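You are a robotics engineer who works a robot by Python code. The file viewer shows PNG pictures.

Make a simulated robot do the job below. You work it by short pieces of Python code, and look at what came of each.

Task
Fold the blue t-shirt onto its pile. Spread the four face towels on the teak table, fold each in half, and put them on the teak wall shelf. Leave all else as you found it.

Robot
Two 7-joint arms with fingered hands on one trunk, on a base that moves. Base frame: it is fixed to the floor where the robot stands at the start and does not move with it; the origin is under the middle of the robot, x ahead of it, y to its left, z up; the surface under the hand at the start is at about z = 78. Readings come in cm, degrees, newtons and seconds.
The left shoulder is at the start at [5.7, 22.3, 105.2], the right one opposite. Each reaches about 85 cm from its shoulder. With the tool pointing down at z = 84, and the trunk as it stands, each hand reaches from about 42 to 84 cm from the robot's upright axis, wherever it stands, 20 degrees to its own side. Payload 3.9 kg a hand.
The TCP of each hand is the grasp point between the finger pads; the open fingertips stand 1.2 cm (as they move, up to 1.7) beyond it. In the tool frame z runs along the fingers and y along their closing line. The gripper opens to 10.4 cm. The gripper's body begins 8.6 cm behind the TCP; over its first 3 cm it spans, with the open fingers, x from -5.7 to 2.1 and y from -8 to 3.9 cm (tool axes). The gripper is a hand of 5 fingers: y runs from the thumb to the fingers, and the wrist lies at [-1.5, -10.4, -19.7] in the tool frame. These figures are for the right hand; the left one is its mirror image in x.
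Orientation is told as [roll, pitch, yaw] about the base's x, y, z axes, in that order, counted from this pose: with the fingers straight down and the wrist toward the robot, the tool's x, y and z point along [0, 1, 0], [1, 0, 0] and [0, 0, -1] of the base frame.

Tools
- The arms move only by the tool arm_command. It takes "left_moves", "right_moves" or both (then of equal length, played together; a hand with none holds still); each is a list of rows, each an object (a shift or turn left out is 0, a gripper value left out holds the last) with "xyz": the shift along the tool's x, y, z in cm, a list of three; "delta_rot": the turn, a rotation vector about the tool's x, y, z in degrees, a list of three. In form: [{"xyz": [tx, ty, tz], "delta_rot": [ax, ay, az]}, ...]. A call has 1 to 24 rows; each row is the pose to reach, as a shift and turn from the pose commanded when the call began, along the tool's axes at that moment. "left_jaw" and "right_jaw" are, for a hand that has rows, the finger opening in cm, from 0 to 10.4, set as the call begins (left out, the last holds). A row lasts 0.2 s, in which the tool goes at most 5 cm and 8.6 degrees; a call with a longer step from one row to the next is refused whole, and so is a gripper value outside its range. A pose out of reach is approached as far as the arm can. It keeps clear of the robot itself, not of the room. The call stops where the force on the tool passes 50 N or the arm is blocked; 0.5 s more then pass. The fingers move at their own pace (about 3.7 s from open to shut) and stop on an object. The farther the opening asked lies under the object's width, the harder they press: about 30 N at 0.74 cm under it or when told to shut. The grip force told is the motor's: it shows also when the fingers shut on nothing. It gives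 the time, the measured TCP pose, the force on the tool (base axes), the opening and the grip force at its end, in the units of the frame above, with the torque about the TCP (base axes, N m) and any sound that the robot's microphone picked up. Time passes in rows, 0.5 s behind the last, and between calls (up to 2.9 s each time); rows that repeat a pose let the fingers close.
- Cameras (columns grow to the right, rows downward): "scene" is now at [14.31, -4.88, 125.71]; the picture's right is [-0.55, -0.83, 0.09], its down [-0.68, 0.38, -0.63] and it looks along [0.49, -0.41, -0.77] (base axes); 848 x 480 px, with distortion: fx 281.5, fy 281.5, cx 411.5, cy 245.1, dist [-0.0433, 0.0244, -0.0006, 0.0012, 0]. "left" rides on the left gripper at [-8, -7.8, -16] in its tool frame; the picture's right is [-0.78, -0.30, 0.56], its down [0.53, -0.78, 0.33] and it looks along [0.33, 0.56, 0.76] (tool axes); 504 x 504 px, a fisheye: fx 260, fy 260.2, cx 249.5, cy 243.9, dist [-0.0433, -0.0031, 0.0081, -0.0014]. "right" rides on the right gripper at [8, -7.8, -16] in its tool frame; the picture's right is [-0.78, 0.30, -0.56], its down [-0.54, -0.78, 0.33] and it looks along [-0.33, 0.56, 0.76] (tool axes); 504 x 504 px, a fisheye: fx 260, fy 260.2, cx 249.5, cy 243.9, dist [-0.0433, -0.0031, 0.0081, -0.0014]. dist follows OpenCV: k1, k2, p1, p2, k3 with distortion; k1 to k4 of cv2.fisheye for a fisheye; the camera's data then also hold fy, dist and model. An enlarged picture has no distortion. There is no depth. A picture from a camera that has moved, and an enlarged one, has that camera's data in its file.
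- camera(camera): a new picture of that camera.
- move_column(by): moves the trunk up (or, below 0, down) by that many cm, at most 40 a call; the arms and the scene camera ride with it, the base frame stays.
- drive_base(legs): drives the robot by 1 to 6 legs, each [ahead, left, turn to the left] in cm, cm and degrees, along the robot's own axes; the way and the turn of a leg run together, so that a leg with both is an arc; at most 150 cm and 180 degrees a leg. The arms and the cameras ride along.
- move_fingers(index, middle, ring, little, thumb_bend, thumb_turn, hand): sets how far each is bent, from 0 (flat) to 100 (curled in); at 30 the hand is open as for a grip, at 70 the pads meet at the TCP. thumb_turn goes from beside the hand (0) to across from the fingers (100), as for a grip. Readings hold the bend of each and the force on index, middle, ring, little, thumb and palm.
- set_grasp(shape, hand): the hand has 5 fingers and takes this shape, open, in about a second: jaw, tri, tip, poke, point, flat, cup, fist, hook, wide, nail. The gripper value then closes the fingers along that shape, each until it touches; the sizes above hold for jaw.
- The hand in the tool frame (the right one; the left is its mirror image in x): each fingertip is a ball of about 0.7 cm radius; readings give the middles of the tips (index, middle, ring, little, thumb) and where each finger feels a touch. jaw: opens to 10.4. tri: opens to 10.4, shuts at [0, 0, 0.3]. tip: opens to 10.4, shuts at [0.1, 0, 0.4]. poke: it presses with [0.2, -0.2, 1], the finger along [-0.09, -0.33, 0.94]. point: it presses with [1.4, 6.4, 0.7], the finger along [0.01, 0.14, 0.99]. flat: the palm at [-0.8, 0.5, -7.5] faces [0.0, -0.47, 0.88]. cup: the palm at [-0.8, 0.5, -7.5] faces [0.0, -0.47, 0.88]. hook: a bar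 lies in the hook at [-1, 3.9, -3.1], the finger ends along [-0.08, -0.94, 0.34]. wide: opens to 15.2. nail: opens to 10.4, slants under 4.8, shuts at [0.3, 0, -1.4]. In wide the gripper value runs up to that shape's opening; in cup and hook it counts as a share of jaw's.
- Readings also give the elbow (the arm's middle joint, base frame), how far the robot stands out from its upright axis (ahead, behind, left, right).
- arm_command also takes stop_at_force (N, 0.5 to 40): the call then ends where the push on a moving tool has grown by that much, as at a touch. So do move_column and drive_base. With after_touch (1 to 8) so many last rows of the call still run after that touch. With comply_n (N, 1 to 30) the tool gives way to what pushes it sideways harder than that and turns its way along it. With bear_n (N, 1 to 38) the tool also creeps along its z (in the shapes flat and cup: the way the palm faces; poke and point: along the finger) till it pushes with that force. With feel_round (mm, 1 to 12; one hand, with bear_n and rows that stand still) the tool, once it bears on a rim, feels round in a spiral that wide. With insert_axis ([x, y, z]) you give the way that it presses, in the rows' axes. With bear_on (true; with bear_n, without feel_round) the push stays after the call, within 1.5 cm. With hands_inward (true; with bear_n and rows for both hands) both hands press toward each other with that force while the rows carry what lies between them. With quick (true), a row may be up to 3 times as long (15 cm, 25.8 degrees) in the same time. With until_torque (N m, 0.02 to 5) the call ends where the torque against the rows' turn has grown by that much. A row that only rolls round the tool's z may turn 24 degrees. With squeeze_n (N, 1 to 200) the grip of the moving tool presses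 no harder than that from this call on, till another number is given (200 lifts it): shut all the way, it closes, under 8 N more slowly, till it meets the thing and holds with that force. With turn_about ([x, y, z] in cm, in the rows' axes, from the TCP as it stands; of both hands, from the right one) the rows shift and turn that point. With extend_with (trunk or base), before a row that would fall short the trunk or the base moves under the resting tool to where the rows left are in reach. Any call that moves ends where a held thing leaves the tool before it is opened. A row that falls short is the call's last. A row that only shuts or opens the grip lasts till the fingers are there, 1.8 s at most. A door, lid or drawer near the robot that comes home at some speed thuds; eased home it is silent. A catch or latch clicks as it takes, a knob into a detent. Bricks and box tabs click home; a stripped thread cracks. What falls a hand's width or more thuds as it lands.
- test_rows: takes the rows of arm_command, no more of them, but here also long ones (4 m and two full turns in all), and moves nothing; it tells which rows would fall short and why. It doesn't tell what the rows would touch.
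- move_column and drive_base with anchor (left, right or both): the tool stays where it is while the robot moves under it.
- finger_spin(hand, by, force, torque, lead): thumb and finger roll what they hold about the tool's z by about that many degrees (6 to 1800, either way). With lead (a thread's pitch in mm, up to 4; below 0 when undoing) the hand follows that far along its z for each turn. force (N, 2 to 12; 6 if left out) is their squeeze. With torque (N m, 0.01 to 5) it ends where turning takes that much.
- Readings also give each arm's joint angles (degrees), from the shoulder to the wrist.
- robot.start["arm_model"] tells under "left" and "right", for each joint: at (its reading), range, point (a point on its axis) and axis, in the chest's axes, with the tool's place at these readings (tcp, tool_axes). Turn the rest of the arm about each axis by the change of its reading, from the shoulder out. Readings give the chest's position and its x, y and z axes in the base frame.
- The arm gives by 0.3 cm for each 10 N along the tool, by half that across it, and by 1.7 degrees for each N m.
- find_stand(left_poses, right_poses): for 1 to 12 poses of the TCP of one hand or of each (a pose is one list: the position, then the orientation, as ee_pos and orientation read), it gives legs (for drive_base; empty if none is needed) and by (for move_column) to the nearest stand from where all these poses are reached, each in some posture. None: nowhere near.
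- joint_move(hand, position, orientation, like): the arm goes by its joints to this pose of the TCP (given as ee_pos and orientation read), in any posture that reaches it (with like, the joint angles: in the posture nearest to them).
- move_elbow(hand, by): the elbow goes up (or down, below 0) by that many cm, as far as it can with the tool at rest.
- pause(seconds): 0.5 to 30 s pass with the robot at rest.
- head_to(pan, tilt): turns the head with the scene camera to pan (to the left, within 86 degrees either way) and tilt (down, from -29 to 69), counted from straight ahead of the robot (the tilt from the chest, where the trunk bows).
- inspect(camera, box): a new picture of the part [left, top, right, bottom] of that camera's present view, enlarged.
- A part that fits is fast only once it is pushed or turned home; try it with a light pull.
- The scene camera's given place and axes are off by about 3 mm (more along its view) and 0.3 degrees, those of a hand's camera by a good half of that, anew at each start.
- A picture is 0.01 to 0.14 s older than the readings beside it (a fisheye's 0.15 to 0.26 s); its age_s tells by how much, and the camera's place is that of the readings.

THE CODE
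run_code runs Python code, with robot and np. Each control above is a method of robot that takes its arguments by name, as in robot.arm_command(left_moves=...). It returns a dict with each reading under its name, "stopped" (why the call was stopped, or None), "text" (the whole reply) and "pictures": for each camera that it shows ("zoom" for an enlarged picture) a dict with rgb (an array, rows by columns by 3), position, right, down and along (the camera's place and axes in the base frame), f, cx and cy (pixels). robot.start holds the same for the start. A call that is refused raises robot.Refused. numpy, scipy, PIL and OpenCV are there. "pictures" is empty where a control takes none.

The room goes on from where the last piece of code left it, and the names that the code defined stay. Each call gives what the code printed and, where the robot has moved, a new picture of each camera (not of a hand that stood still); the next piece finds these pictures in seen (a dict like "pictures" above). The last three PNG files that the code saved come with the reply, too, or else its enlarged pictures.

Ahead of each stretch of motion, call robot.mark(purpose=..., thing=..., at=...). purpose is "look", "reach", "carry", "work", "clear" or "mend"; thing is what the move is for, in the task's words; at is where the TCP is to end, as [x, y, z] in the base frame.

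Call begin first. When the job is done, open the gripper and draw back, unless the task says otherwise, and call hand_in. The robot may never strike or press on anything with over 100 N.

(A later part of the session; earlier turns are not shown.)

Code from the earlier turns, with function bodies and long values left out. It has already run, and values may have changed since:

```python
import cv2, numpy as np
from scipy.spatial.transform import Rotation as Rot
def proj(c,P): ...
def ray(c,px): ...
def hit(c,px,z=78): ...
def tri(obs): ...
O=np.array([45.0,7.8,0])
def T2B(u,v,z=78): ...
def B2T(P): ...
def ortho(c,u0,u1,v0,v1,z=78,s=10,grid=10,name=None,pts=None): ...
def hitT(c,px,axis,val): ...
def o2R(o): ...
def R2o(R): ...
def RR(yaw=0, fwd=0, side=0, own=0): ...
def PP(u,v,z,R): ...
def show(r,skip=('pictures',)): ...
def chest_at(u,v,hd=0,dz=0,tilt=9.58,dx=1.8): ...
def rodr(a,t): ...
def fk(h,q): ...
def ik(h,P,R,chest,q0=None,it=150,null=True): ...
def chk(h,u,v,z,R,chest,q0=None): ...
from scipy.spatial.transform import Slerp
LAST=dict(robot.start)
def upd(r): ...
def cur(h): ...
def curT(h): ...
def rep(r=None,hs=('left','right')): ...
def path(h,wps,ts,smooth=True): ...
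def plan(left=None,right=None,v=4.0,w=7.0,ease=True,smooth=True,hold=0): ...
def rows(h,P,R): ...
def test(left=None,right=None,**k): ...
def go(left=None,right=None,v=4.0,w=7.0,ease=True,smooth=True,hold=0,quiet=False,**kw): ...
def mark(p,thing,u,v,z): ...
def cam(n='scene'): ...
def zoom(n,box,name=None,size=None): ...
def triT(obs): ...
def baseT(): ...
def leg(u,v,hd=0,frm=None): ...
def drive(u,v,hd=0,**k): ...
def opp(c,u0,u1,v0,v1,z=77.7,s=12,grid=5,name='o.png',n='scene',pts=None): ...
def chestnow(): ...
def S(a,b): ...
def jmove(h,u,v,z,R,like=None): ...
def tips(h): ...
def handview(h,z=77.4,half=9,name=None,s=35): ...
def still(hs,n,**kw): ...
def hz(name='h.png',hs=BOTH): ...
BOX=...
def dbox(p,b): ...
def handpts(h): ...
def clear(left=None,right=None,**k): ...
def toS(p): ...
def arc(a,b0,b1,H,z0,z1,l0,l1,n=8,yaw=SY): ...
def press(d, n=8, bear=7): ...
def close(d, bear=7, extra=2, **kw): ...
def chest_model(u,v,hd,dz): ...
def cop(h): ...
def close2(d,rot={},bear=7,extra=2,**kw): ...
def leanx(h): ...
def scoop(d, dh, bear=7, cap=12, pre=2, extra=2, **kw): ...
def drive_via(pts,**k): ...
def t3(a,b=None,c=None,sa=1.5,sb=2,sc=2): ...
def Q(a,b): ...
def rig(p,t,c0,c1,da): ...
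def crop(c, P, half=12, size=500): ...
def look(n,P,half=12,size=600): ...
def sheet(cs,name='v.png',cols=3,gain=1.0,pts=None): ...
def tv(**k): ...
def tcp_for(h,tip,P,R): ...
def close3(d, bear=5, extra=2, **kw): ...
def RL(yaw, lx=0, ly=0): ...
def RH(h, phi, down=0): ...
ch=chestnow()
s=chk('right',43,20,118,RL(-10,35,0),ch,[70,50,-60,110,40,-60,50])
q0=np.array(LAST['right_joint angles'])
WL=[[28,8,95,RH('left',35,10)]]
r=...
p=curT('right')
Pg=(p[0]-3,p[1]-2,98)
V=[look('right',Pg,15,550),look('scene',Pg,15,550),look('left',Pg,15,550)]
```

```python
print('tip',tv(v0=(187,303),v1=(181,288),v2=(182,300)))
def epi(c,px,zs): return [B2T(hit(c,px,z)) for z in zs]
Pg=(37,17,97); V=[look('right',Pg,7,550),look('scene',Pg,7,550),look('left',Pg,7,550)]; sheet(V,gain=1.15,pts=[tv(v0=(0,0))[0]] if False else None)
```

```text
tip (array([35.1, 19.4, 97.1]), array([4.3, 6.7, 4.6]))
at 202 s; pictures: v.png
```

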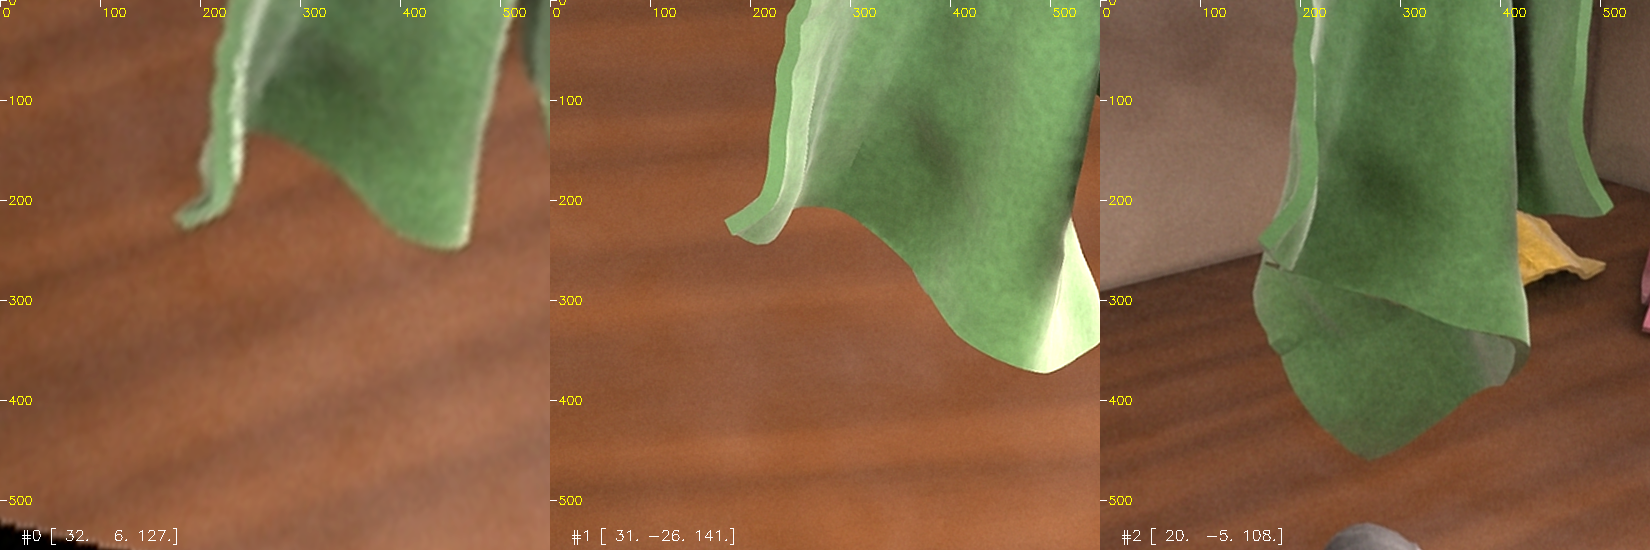

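```python
def trace(ca,pa,cb,poly):
    poly=np.array(poly,float); q=np.vstack([np.linspace(poly[i],poly[i+1],25) for i in range(len(poly)-1)]); out=[]
    for p in pa:
        best=min((triT([(ca,p),(cb,x)]) for x in q),key=lambda t:t[1].sum()); out.append(best[0]); print(p,best)
    return np.array(out)
print('tip',tv(v0=(178,220),v1=(177,227),v2=(162,243)))
trace(V[2],[(205,60),(208,130),(205,180),(190,215)],V[1],[(243,10),(232,60),(226,130),(220,185),(180,222)])
trace(V[2],[(195,268),(240,287),(330,310)],V[1],[(180,235),(215,243),(245,208),(300,215),(360,265),(410,340)])
```

```text
tip (array([34.9, 18.9, 97.6]), array([13. , 16.4,  6.9]))
(205, 60) (array([ 36.1,  18.7, 102.3]), array([0.4, 0.4]))
(208, 130) (array([ 35.9,  18.3, 100.7]), array([0., 0.]))
(205, 180) (array([35.8, 18.4, 99.4]), array([0.3, 0.3]))
(190, 215) (array([35.6, 18.8, 98.4]), array([0., 0.]))
(195, 268) (array([36.3, 19.6, 96.6]), array([0.1, 0.1]))
(240, 287) (array([38.4, 20.5, 95.3]), array([0.3, 0.3]))
(330, 310) (array([39.9, 18.1, 94.9]), array([0.8, 0.9]))
at 202 s; pictures: none, as the robot has not moved
```

```python
Rg=RH('left',58,10); G=np.array([36.3,20.2,98.8]); zT=B2T(O+Rg[:,2]); print(zT)
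mark('reach','green face towel',*G)
WL=[list(G-6*zT)+[RH('left',55,10)],list(G)+[Rg]]
if test(WL,None,v=2):
    r=go(WL,None,v=2,left_jaw=2.6)
    Pg=tuple(G); V=[look('right',Pg,7,550),look('scene',Pg,7,550),look('left',Pg,7,550)]; sheet(V,gain=1.15)
```

```text
[ 0.5218686   0.83516434 -0.17364818]
N 9 ['every row is in reach']
  | left joints allow a turn about the tool's z of: [360.0, -20.0]
left T [36.27 20.14 98.85] ori [-80.   0.  58.] F [0.9, 1.2, -1.4] w 2.76 gf 0.1 ff [0.0, 0.0, 0.0, 0.1, 0.0, 0.1] elb [ 12. -19.  91.] q [ 21.  -1. -50. 100. -54. -67. 144.]
base [ 31.7 -33.1] -0.3 chest [ 31.5 -35.5 121. ] t 205.3
at 206 s; pictures: scene, left, v.png
```

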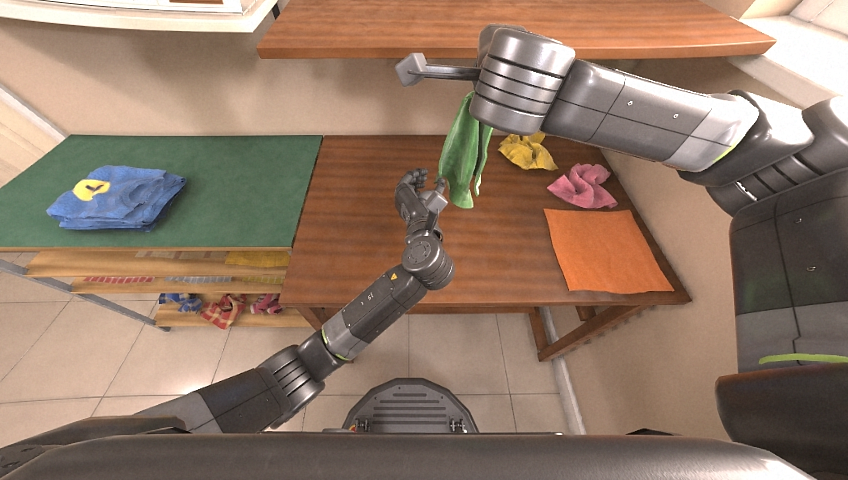

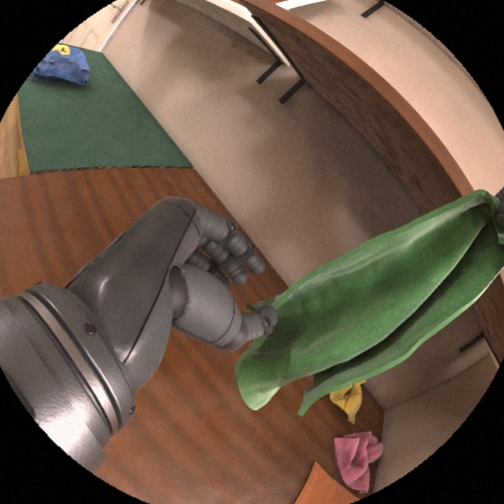

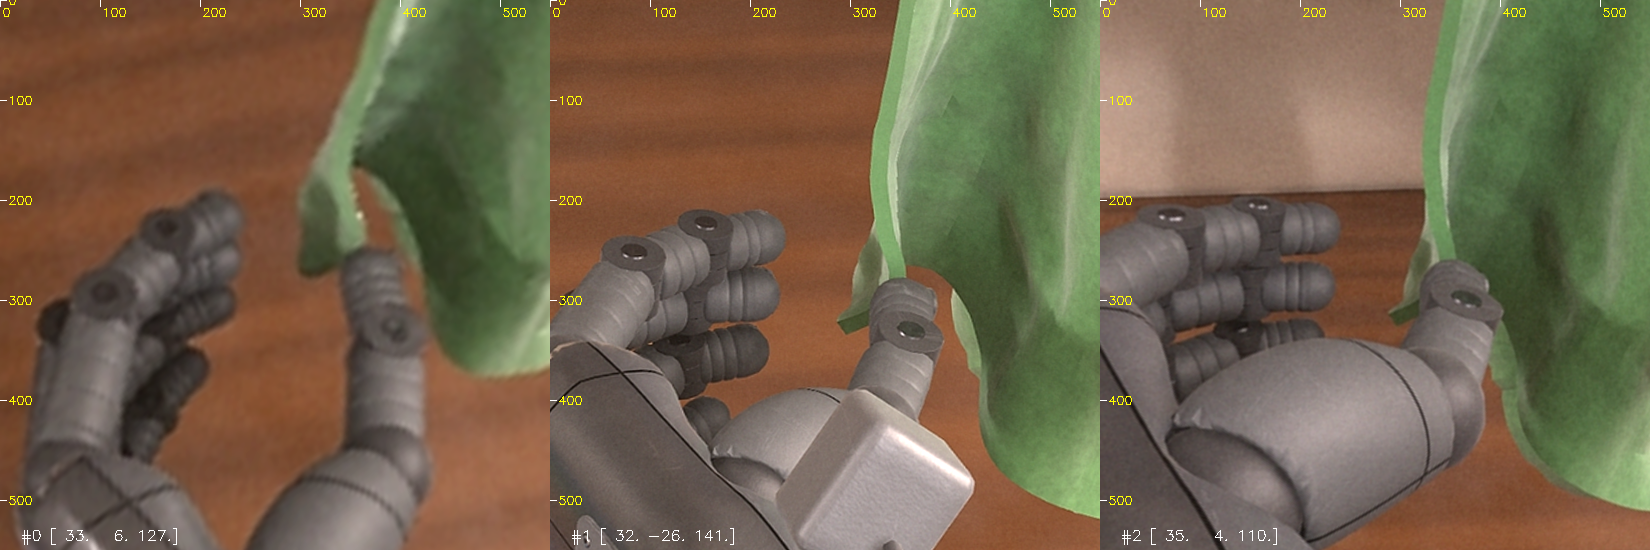

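```python
yT=B2T(O+Rg[:,1]); G2=G-1.0*yT
mark('mend','green face towel',*G2)
r=go([list(G-2.2*zT-0.2*yT)+[Rg],list(G2-3.2*zT)+[Rg]],None,v=1.2,left_jaw=3.2)
Pg=tuple(G); V=[look('right',Pg,7,550),look('scene',Pg,7,550),look('left',Pg,7,550)]
tp=tips('left'); sheet(V,gain=1.15,pts=[tp[0]+3.2*zT,tp[1]+3.2*zT,tp[4]+3.2*zT,tp[4]])
```

```text
| left joints allow a turn about the tool's z of: [360.0, -20.0]
left T [35.48 16.99 99.34] ori [-80.   0.  59.] F [1.0, 1.1, -1.2] w 3.24 gf 0.0 ff [0.1, 0.0, 0.0, 0.1, 0.0, 0.0] elb [ 11. -21.  90.] q [ 17.  -0. -51. 106. -56. -69. 143.]
base [ 31.7 -33.1] -0.3 chest [ 31.5 -35.5 121. ] t 206.8
at 210 s; pictures: scene, left, v.png
```

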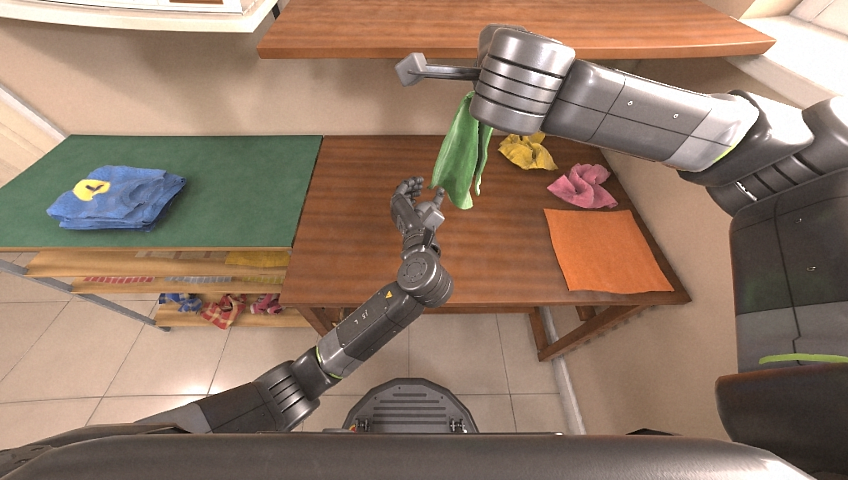

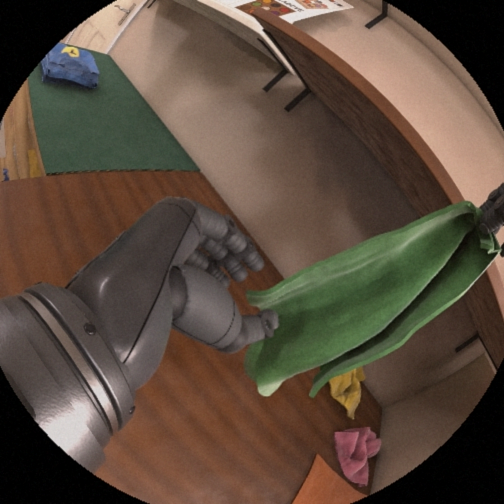

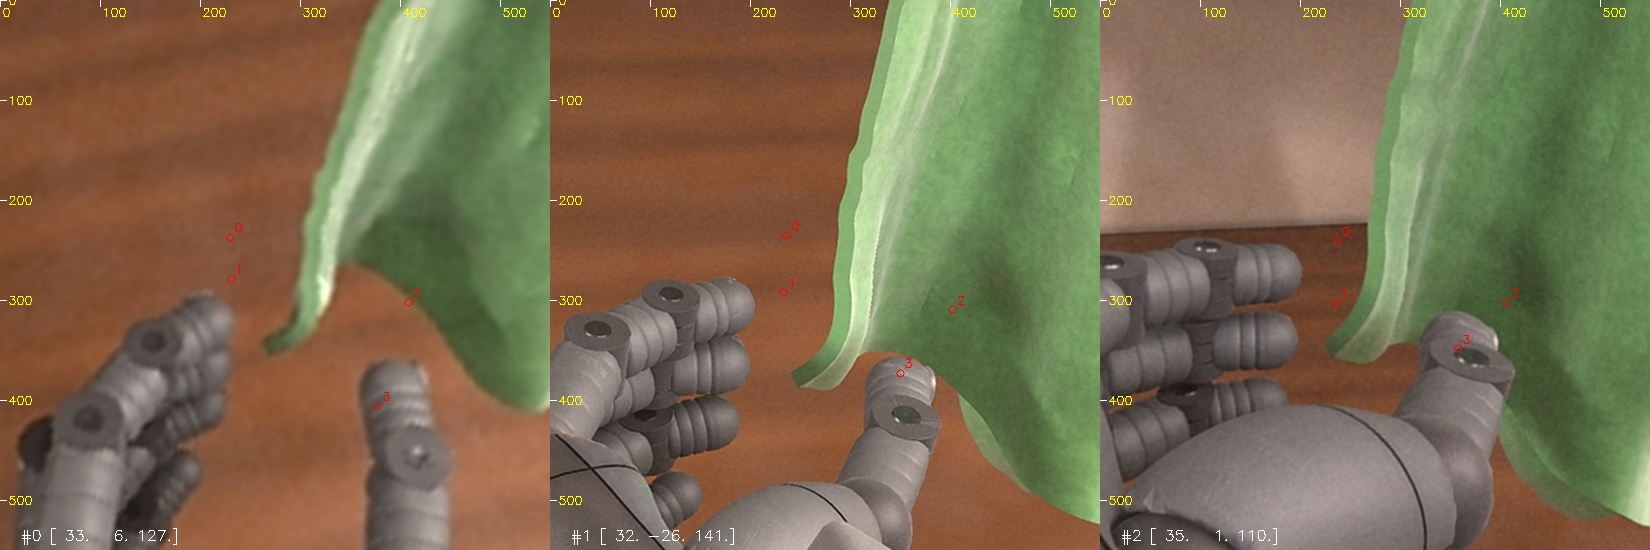

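```python
mark('reach','green face towel',*G2)
r=go([list(G2-0.1*zT)+[Rg]],None,v=1.6,hold=5,left_jaw=0)
Pg=tuple(G); V=[look('right',Pg,7,550),look('scene',Pg,7,550),look('left',Pg,7,550)]; sheet(V,gain=1.15)
```

```text
| left joints allow a turn about the tool's z of: [360.0, -20.0]
left T [37.1  19.61 98.78] ori [-80.   0.  58.] F [1.1, 1.2, -1.0] w 0.0 gf 30.3 ff [0.0, 0.1, 0.0, 0.0, 0.0, 0.0] elb [ 12. -19.  91.] q [ 22.  -2. -52.  99. -54. -69. 145.]
base [ 31.7 -33.1] -0.3 chest [ 31.5 -35.5 121. ] t 212.1
at 214 s; pictures: scene, left, v.png
```

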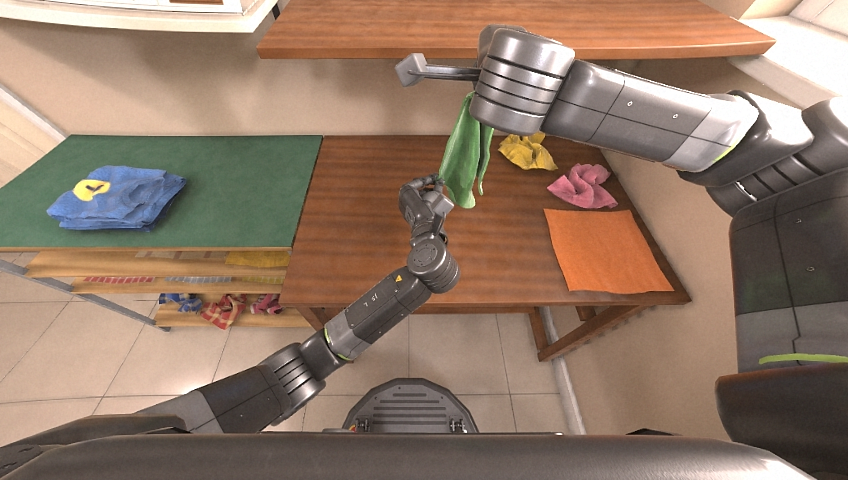

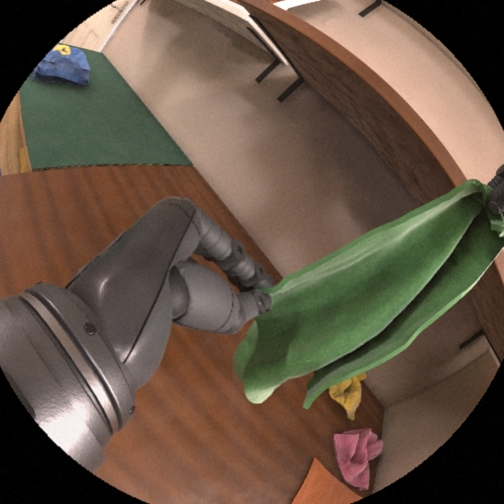

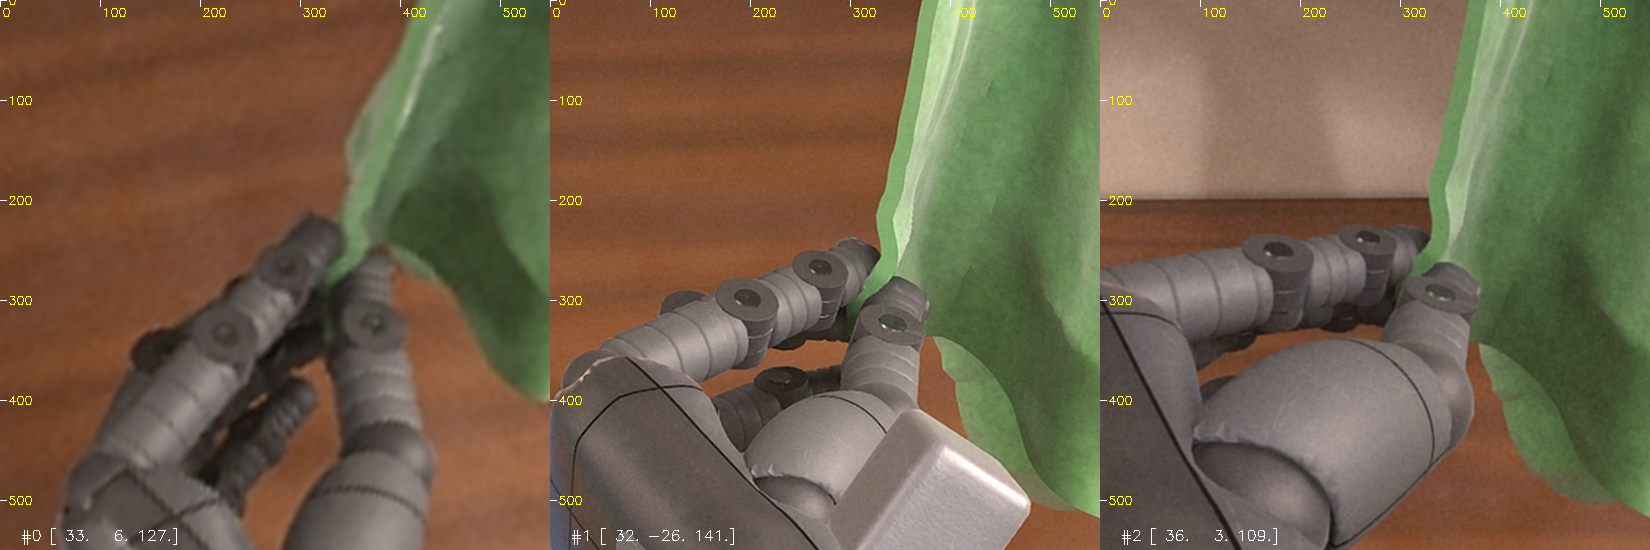

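```python
def level(mid,D,RLf,RRf,n=4):
    pl,pr=curT('left'),curT('right'); m0=(pl+pr)/2; d0=pr-pl; L0=np.linalg.norm(d0); d0/=L0; d1=np.array([1.,0,0])
    sl=Slerp([0,1],Rot.from_matrix([cur('left')[1],RLf])); sr=Slerp([0,1],Rot.from_matrix([cur('right')[1],RRf])); om=np.arccos(np.clip(d0@d1,-1,1)); WL=[];WR=[]
    for t in np.linspace(0,1,n+1)[1:]:
        d=(np.sin((1-t)*om)*d0+np.sin(t*om)*d1)/np.sin(om); L=L0+(D-L0)*t-0.8*np.sin(np.pi*t); m=m0+(np.array(mid)-m0)*t
        WL.append(list(m-d*L/2)+[sl(t).as_matrix()]); WR.append(list(m+d*L/2)+[sr(t).as_matrix()])
    return WL,WR
WL,WR=level((30.5,20,108),20.4,RR(-8,28,14),RR(8,28,-12))
clear(WL,WR); mark('work','green face towel',*WL[-1][:3])
if test(WL,WR):
    r=go(WL,WR); Pg=(30.5,20,96); V=[look('right',Pg,18,550),look('scene',Pg,18,550),look('left',Pg,18,550)]; sheet(V,gain=1.1)
```

```text
left {}
right {}
N 14 ['every row is in reach']
  | left joints allow a turn about the tool's z of: [230.0, -50.0]
  | right joints allow a turn about the tool's z of: [100.0, -50.0]
left T [ 20.38  19.97 107.99] ori [-12. -29.  -2.] F [0.2, 1.0, -0.5] w 0.0 gf 29.6 ff [0.0, 0.1, 0.0, 0.0, 0.0, 0.0] elb [-11.  -9. 108.] q [ 57.  41. -52. 123.  20. -74.  65.]
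right T [ 40.64  20.03 108.02] ori [  9. -29.   3.] F [-0.1, -0.2, -0.1] w 0.0 gf 30.4 ff [0.0, 0.0, 0.1, 0.0, 0.0, 0.0] elb [ 75.  -7. 116.] q [ 78.  43. -77. 122.  22. -72.  81.]
base [ 31.7 -33.1] -0.3 chest [ 31.4 -35.4 121. ] t 217.9
at 219 s; pictures: scene, right, left, v.png
```

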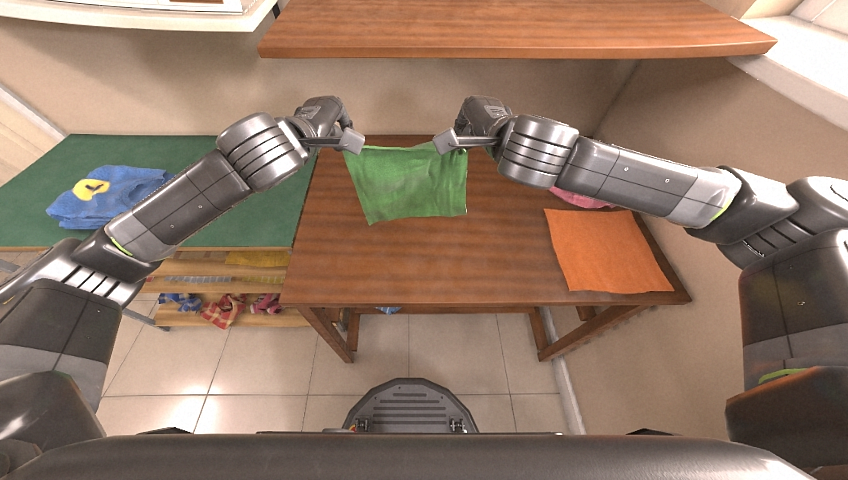

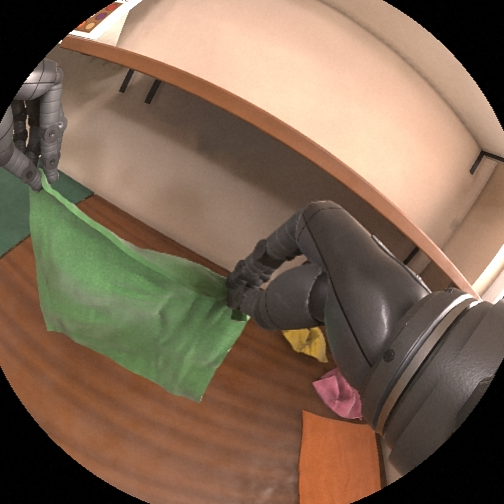

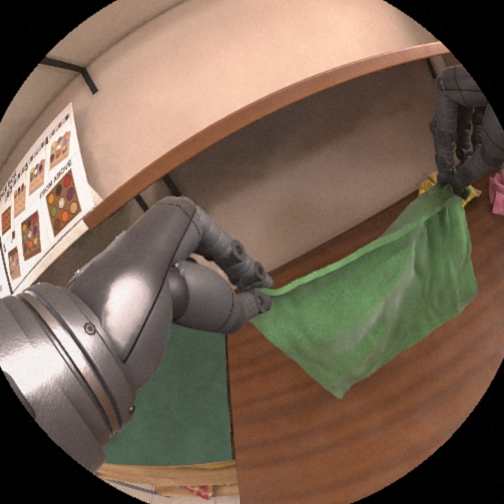

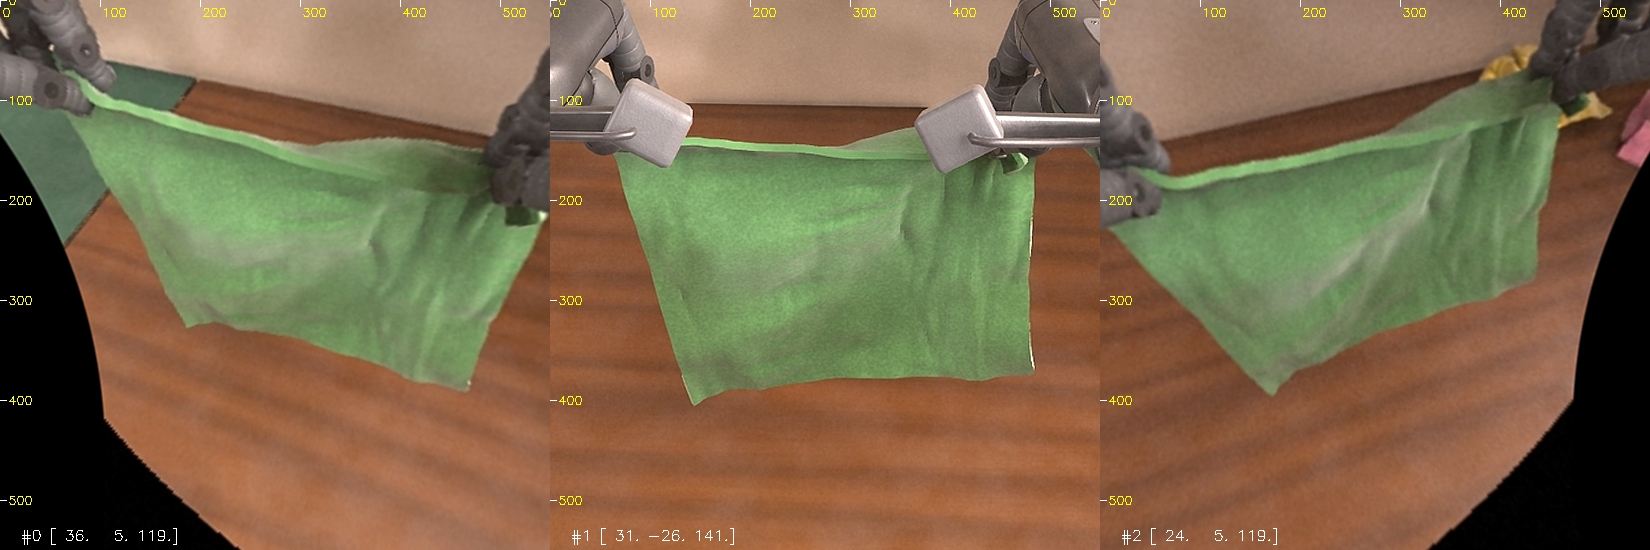

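```python
print(tv(v0=(187,327),v1=(144,404),v2=(172,396)),tv(v0=(469,390),v1=(484,371),v2=(435,277)))
prof=[(23,104,28),(29,98,28),(35.5,92.5,27),(42,88.2,26)]
WL=[[20.3,v,z,RR(-8,f,12)] for v,z,f in prof]; WR=[[40.7,v,z,RR(8,f,-10)] for v,z,f in prof]
clear(WL,WR); mark('work','green face towel',20.3,57,81)
if test(WL,WR,v=3):
    r=go(WL,WR,v=3)
    r=drive(31.7,-18.6,0)
    r=upd(robot.move_column(by=-6)); rep(r)
    zc=opp(cam(),5,55,22,67,z=78.4,s=20)
```

```text
(array([20.7, 21. , 80.8]), array([1.1, 4. , 2.3])) (array([45.9, 20.5, 86.9]), array([5.7, 8.4, 3.8]))
left {}
right {}
N 12 ['every row is in reach']
  | left joints allow a turn about the tool's z of: [10.0, -60.0]
  | right joints allow a turn about the tool's z of: [60.0, -40.0]
left T [20.11 42.06 88.27] ori [ -9. -27.  -3.] F [-0.1, 0.8, -0.6] w 0.0 gf 29.8 ff [0.0, 0.0, 0.0, 0.0, 0.1, 0.0] elb [  2.  -3. 106.] q [ 61.  15. -63.  47.  18. -24.  52.]
right T [40.56 42.01 88.23] ori [  7. -27.   4.] F [-0.3, -0.2, 0.3] w 0.0 gf 30.1 ff [0.1, 0.0, 0.0, 0.1, 0.1, 0.0] elb [ 60.  -2. 109.] q [ 69.  14. -84.  45.  16. -23.  72.]
base [ 31.7 -33.1] -0.3 chest [ 31.4 -35.3 121.1] t 222.0
left T [19.5  56.4  88.29] ori [ -9. -27.  -3.] F [0.0, 0.8, 0.0] w 0.0 gf 30.2 ff [0.1, 0.0, 0.1, 0.1, 0.0, 0.0] elb [  2.  11. 106.] q [ 61.  15. -62.  47.  18. -24.  52.]
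right T [39.93 56.48 88.24] ori [  7. -27.   5.] F [-0.3, 0.0, 0.3] w 0.0 gf 30.3 ff [0.0, 0.0, 0.0, 0.0, 0.0, 0.0] elb [ 59.  13. 109.] q [ 69.  14. -84.  45.  16. -23.  72.]
base [ 31.4 -18.4] 0.2 chest [ 31.3 -20.9 121.1] t 224.2
left T [19.51 56.36 82.35] ori [ -9. -27.  -3.] F [0.3, 0.9, -0.4] w 0.0 gf 29.9 ff [0.0, 0.1, 0.1, 0.1, 0.0, 0.1] elb [ 5.  9. 94.] q [ 52.   9. -32.  53.  14. -30.  26.]
right T [39.94 56.47 82.39] ori [  7. -27.   5.] F [0.2, -0.1, 0.0] w 0.0 gf 30.0 ff [0.1, 0.0, 0.0, 0.0, 0.0, 0.1] elb [57. 10. 96.] q [ 55.   8. -40.  52.  10. -31.  35.]
base [ 31.4 -18.5] 0.2 chest [ 31.3 -19.7 115. ] t 225.9
at 226 s; pictures: scene, right, left, o.png
```

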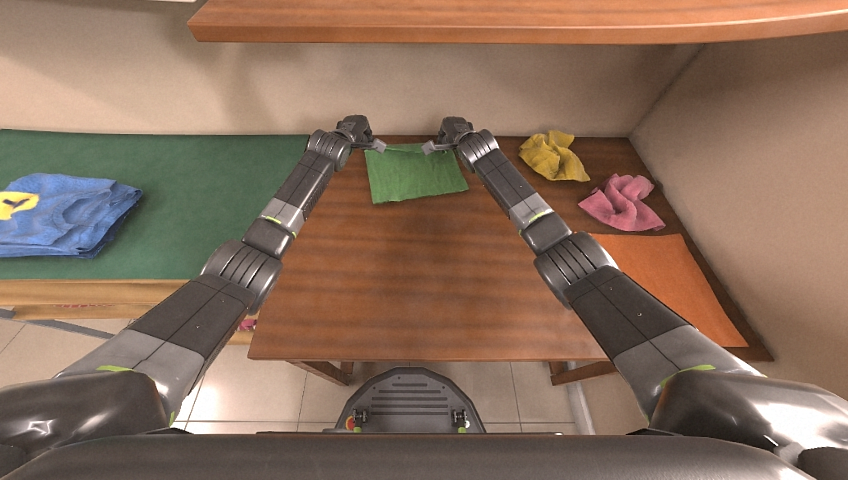

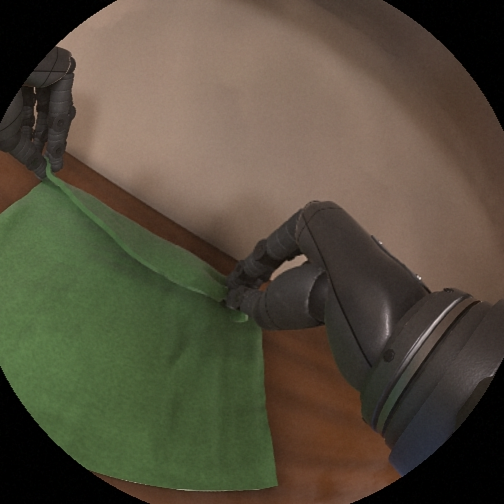

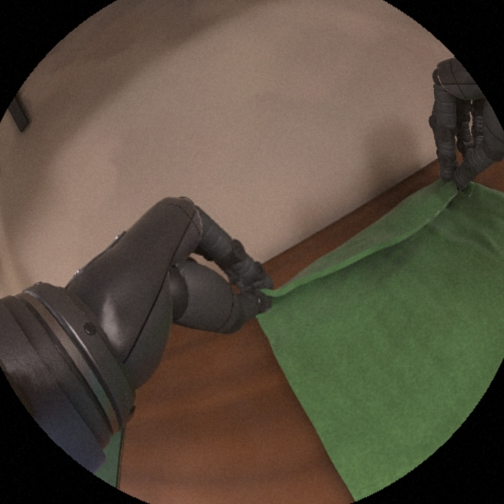

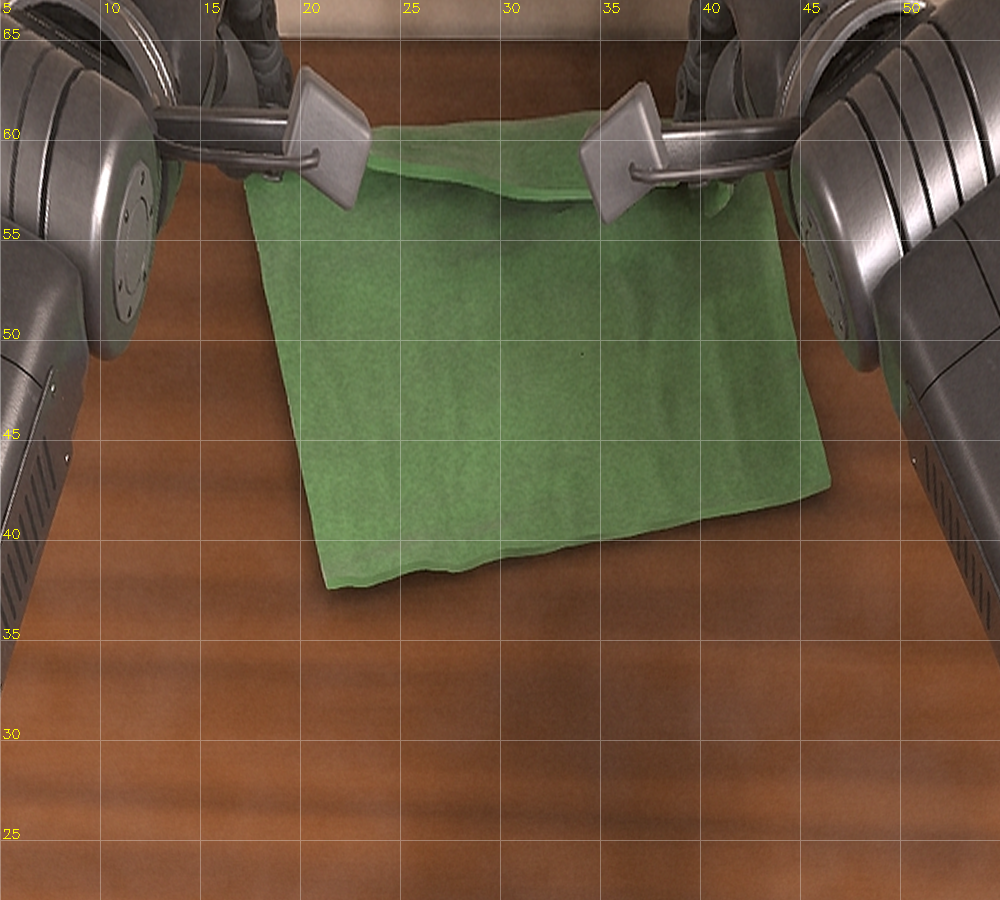

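```python
up=[(51,90,50,88,33),(43,98,42,95,38),(34.5,103.5,34,99.5,38)]
WL=[[19.5,a,b,RR(-8,f,12)] for a,b,c,d,f in up]; WR=[[39.5,c,d,RR(8,f,-10)] for a,b,c,d,f in up]
dn=[(37.5,99,36.5,95,30),(43,93,40.5,89.8,20),(49,86.5,45,84.8,10),(52.3,81.8,47.6,81.5,3)]
WL2=[[19.7,a,b,RR(-10,f,9)] for a,b,c,d,f in dn]; WR2=[[39.5,c,d,RR(0,f,-7)] for a,b,c,d,f in dn]
clear(WL+WL2,WR+WR2); mark('mend','green face towel',*WL2[-1][:3])
if test(WL+WL2,WR+WR2,v=3):
    r=go(WL,WR,v=3.5,quiet=True); r=go(WL2,WR2,v=3)
    zc=opp(cam(),5,55,22,67,z=78.4,s=20); hz()
```

```text
left {'teak': (np.float64(1.8), 'palm'), 'brk1': (np.float64(-0.3), 'wrist')}
right {'teak': (np.float64(5.8), 'palm')}
N 23 ['every row is in reach']
  | left joints allow a turn about the tool's z of: [30.0, -60.0]
  | right joints allow a turn about the tool's z of: [70.0, -70.0]
left T [19.66 52.45 81.87] ori [-8. -5. -9.] F [0.0, 0.4, 0.2] w 0.0 gf 30.2 ff [0.0, 0.0, 0.0, 0.1, 0.0, 0.0] elb [ 6. 12. 98.] q [ 58.   7. -28.  49.  29. -56.   8.]
right T [39.45 47.64 81.49] ori [ 7. -3. -0.] F [0.0, -0.2, 0.3] w 0.0 gf 30.4 ff [0.0, 0.0, 0.0, 0.0, 0.0, 0.0] elb [57. 10. 94.] q [ 52.   8. -36.  67.  17. -67.  33.]
base [ 31.4 -18.5] 0.2 chest [ 31.3 -19.7 115. ] t 231.8
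at 232 s; pictures: scene, right, left, o.png, h.png
```

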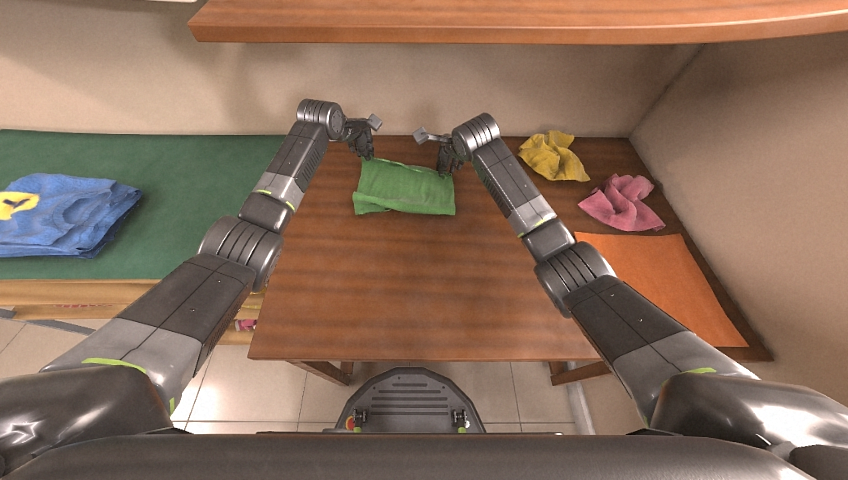

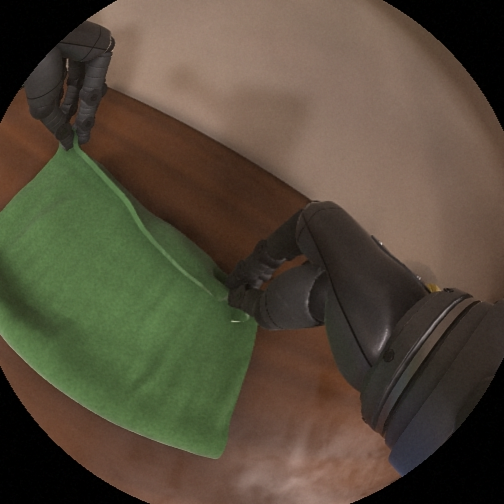

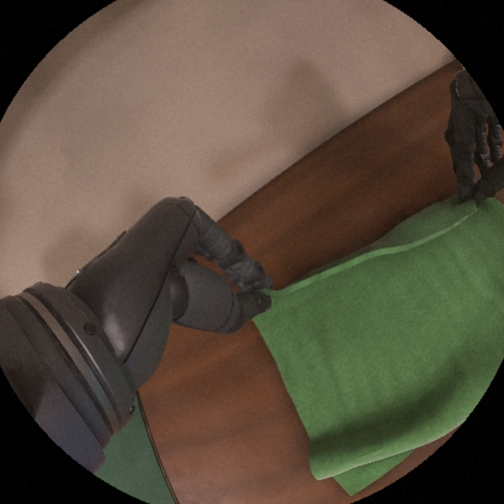

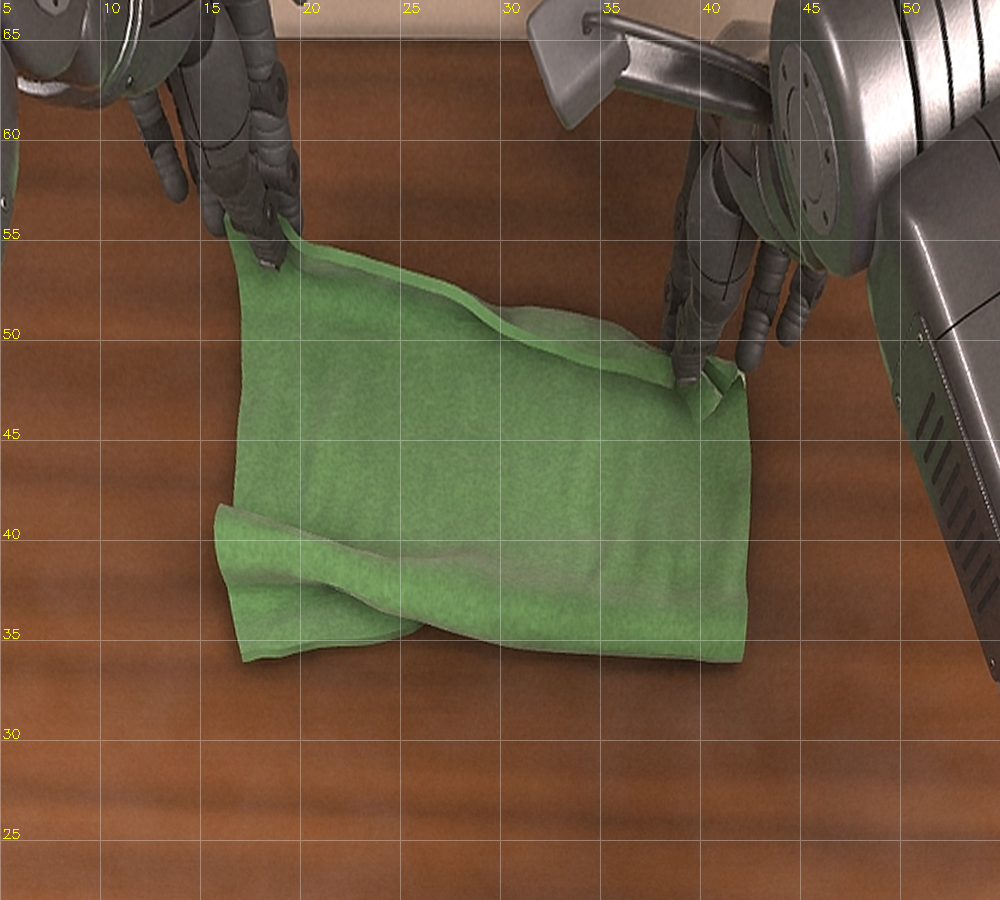

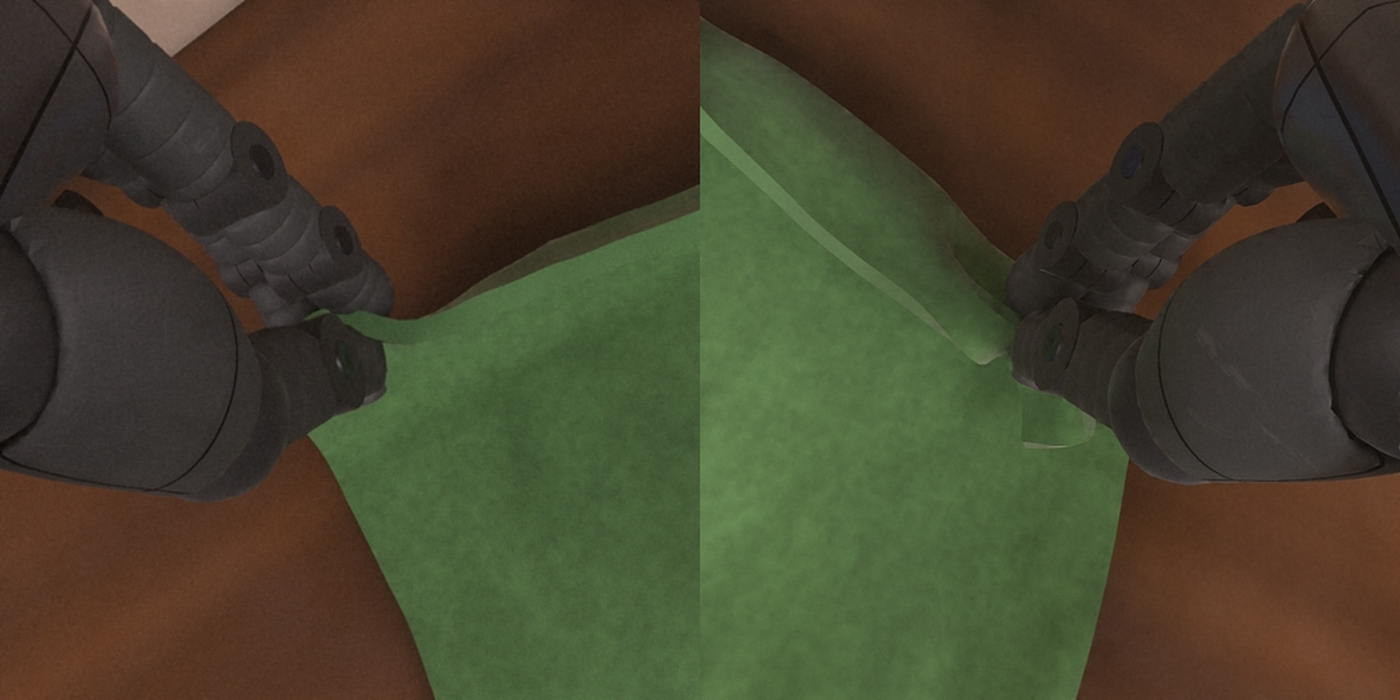

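```python
for k in('brk1','brk2','brk3'): BOX.pop(k)
for n,u in(('b1',8),('b2',90),('b3',-4)):
    BOX[n+'h']=([u-2,38,115],[u+2,67,117]); BOX[n+'v']=([u-2,64,105],[u+2,67,117])
def clear(left=None,right=None,**k):
    out=plan(left,right,**k); m=99
    for h,(P,R) in out.items():
        worst={}
        for Pi,Ri in zip(P,R):
            for q,rad,n in handpts(h):
                p=B2T(Pi+Ri@q)
                for bn,b in BOX.items():
                    d=float(dbox(p,b)-rad)
                    if d<worst.get(bn,(99,))[0]: worst[bn]=(round(d,1),n)
        print(h,{a:b for a,b in worst.items() if b[0]<5}); m=min(m,min(b[0] for b in worst.values()))
    return m
def safe(WL=None,WR=None,mc=1.0,**k): 
    a=clear(WL,WR,**k)>=mc; b=test(WL,WR,**k)
    if not a: print('TOO CLOSE')
    return a and b
WL=[[19.7,55,82.6,RR(-10,8,8)],[19.7,57.2,81.3,RR(-10,10,7)]]; WR=[[39.3,49.8,82.2,RR(0,3,-6)],[39.3,51.3,81.0,RR(0,2,-5)]]
mark('work','green face towel',*WL[-1][:3])
if safe(WL,WR,v=1.5):
    r=go(WL,WR,v=1.5); zc=opp(cam(),5,55,22,67,z=78.4,s=20)
```

```text
left {'wall': (4.6, 'knuckle')}
right {}
N 4 ['every row is in reach']
  | left joints allow a turn about the tool's z of: [10.0, -40.0]
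  | right joints allow a turn about the tool's z of: [40.0, -50.0]
left T [19.67 57.16 81.3 ] ori [ -5. -11.  -9.] F [0.0, 0.6, -0.1] w 0.0 gf 29.9 ff [0.0, 0.0, 0.1, 0.0, 0.1, 0.2] elb [  9.  14. 102.] q [ 67.   1. -28.  28.  29. -40.   2.]
right T [39.29 51.27 81.03] ori [ 5. -2. -0.] F [-0.5, 0.2, 0.3] w 0.0 gf 29.5 ff [0.0, 0.1, 0.0, 0.0, 0.0, 0.1] elb [54. 12. 98.] q [ 59.   3. -36.  51.  18. -61.  29.]
base [ 31.4 -18.5] 0.2 chest [ 31.3 -19.7 115. ] t 234.2
at 234 s; pictures: scene, right, left, o.png
```

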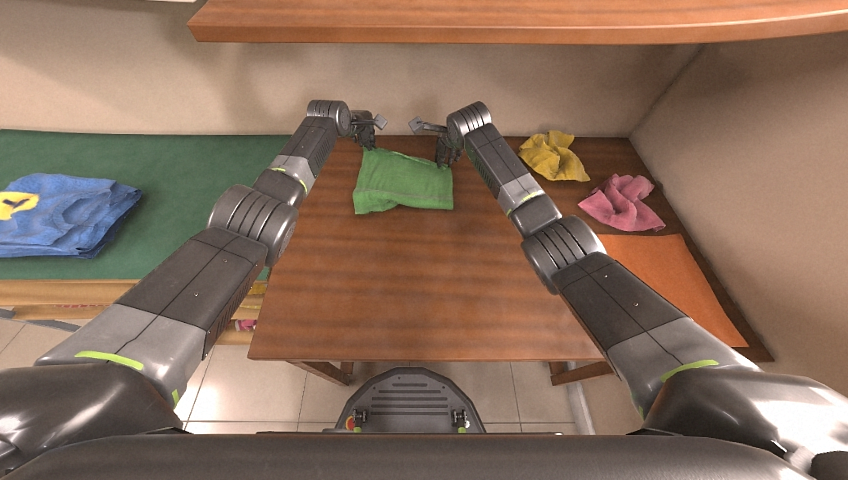

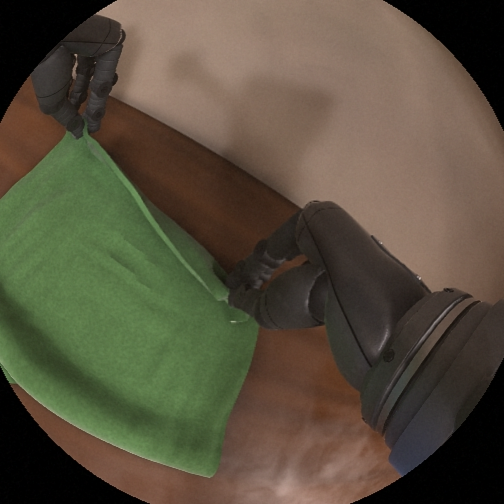

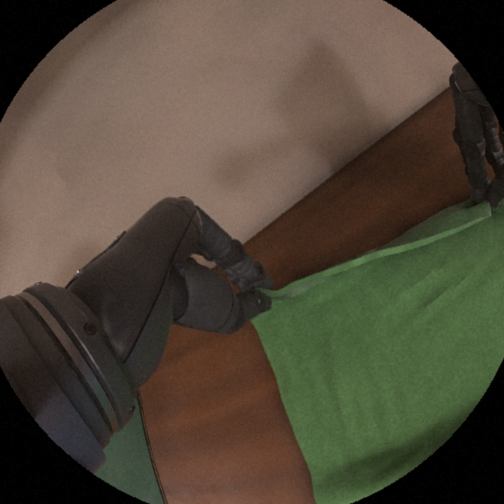

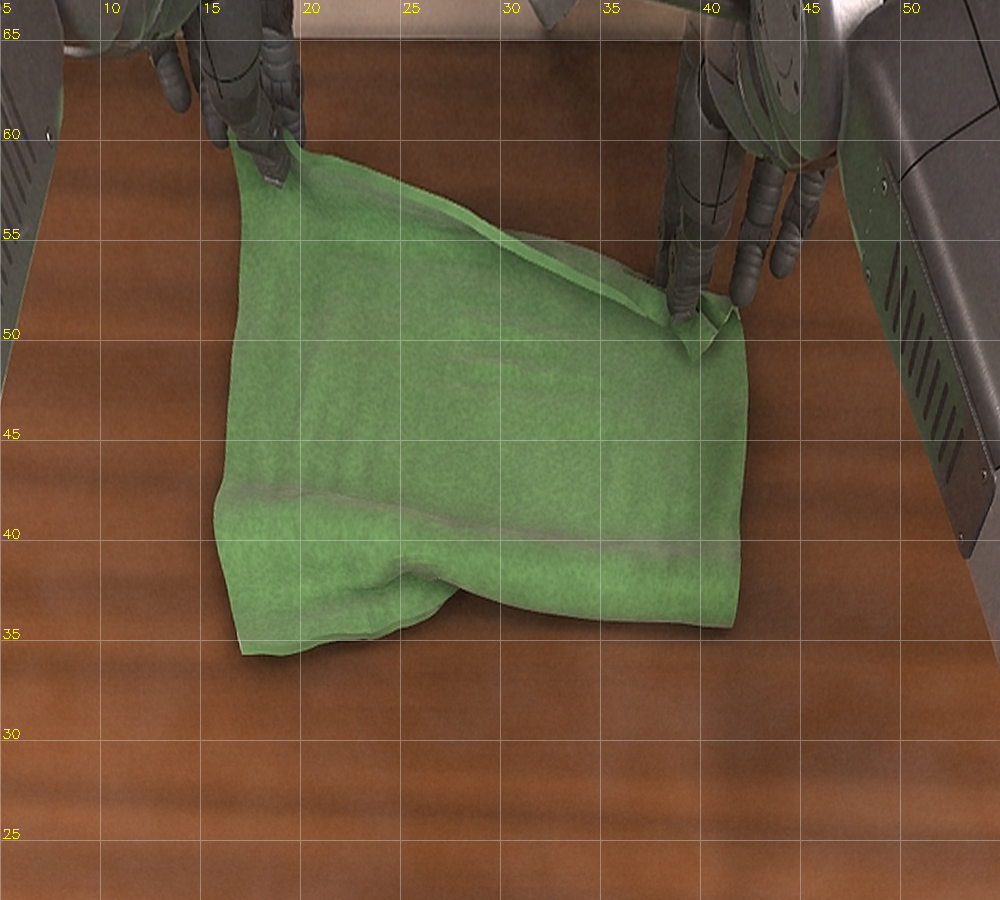

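```python
up=[(53,89,48,87,25),(45,97,41,93.5,36),(36,103,35,98.5,36)]
WL=[[20.5,a,b,RR(-8,f,12)] for a,b,c,d,f in up]; WR=[[40.2,c,d,RR(6,f,-10)] for a,b,c,d,f in up]
mark('mend','green face towel',20.5,24,109)
if safe(WL,WR,v=3.5):
    r=go(WL,WR,v=3.5,quiet=True)
    r=drive(32,-31,0)
    r=upd(robot.move_column(by=6.5)); rep(r)
    Pg=(31,24,94); V=[look('right',Pg,18,550),look('scene',Pg,18,550),look('left',Pg,18,550)]; sheet(V,gain=1.1)
```

```text
left {'teak': (1.9, 'palm')}
right {}
N 12 ['every row is in reach']
left T [ 21.33  23.24 102.89] ori [ -9. -37.  -1.] F [0.4, 1.2, -0.4] w 0.0 gf 30.3 ff [0.0, 0.0, 0.1, 0.0, 0.0, 0.0] elb [  2. -10.  89.] q [ 36.  15. -25. 125.   2. -77.  33.]
right T [40.91 22.38 98.51] ori [  8. -36.  -0.] F [-0.2, -0.4, -0.3] w 0.23 gf 2.6 ff [0.0, 0.0, 0.0, 0.0, 0.0, 0.0] elb [ 63. -12.  88.] q [ 33.  18. -33. 124.  -6. -75.  42.]
base [ 32.  -31.4] 0.2 chest [ 31.9 -32.5 115. ] t 239.9
left T [ 21.27  23.24 109.32] ori [ -9. -37.  -1.] F [0.3, 1.5, -0.5] w 0.0 gf 30.3 ff [0.0, 0.0, 0.0, 0.1, 0.0, 0.0] elb [  6. -12.  94.] q [ 31.   7. -18. 122.  -0. -75.  23.]
right T [ 40.9   22.39 104.94] ori [  8. -36.  -0.] F [-0.1, -0.5, 0.4] w 0.0 gf 15.7 ff [0.0, 0.1, 0.1, 0.0, 0.0, 0.0] elb [ 56. -15.  92.] q [ 25.   5. -22. 121.  -8. -71.  25.]
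base [ 32.  -31.4] 0.2 chest [ 31.9 -33.8 121.5] t 241.6
at 244 s; pictures: scene, right, left, v.png
```

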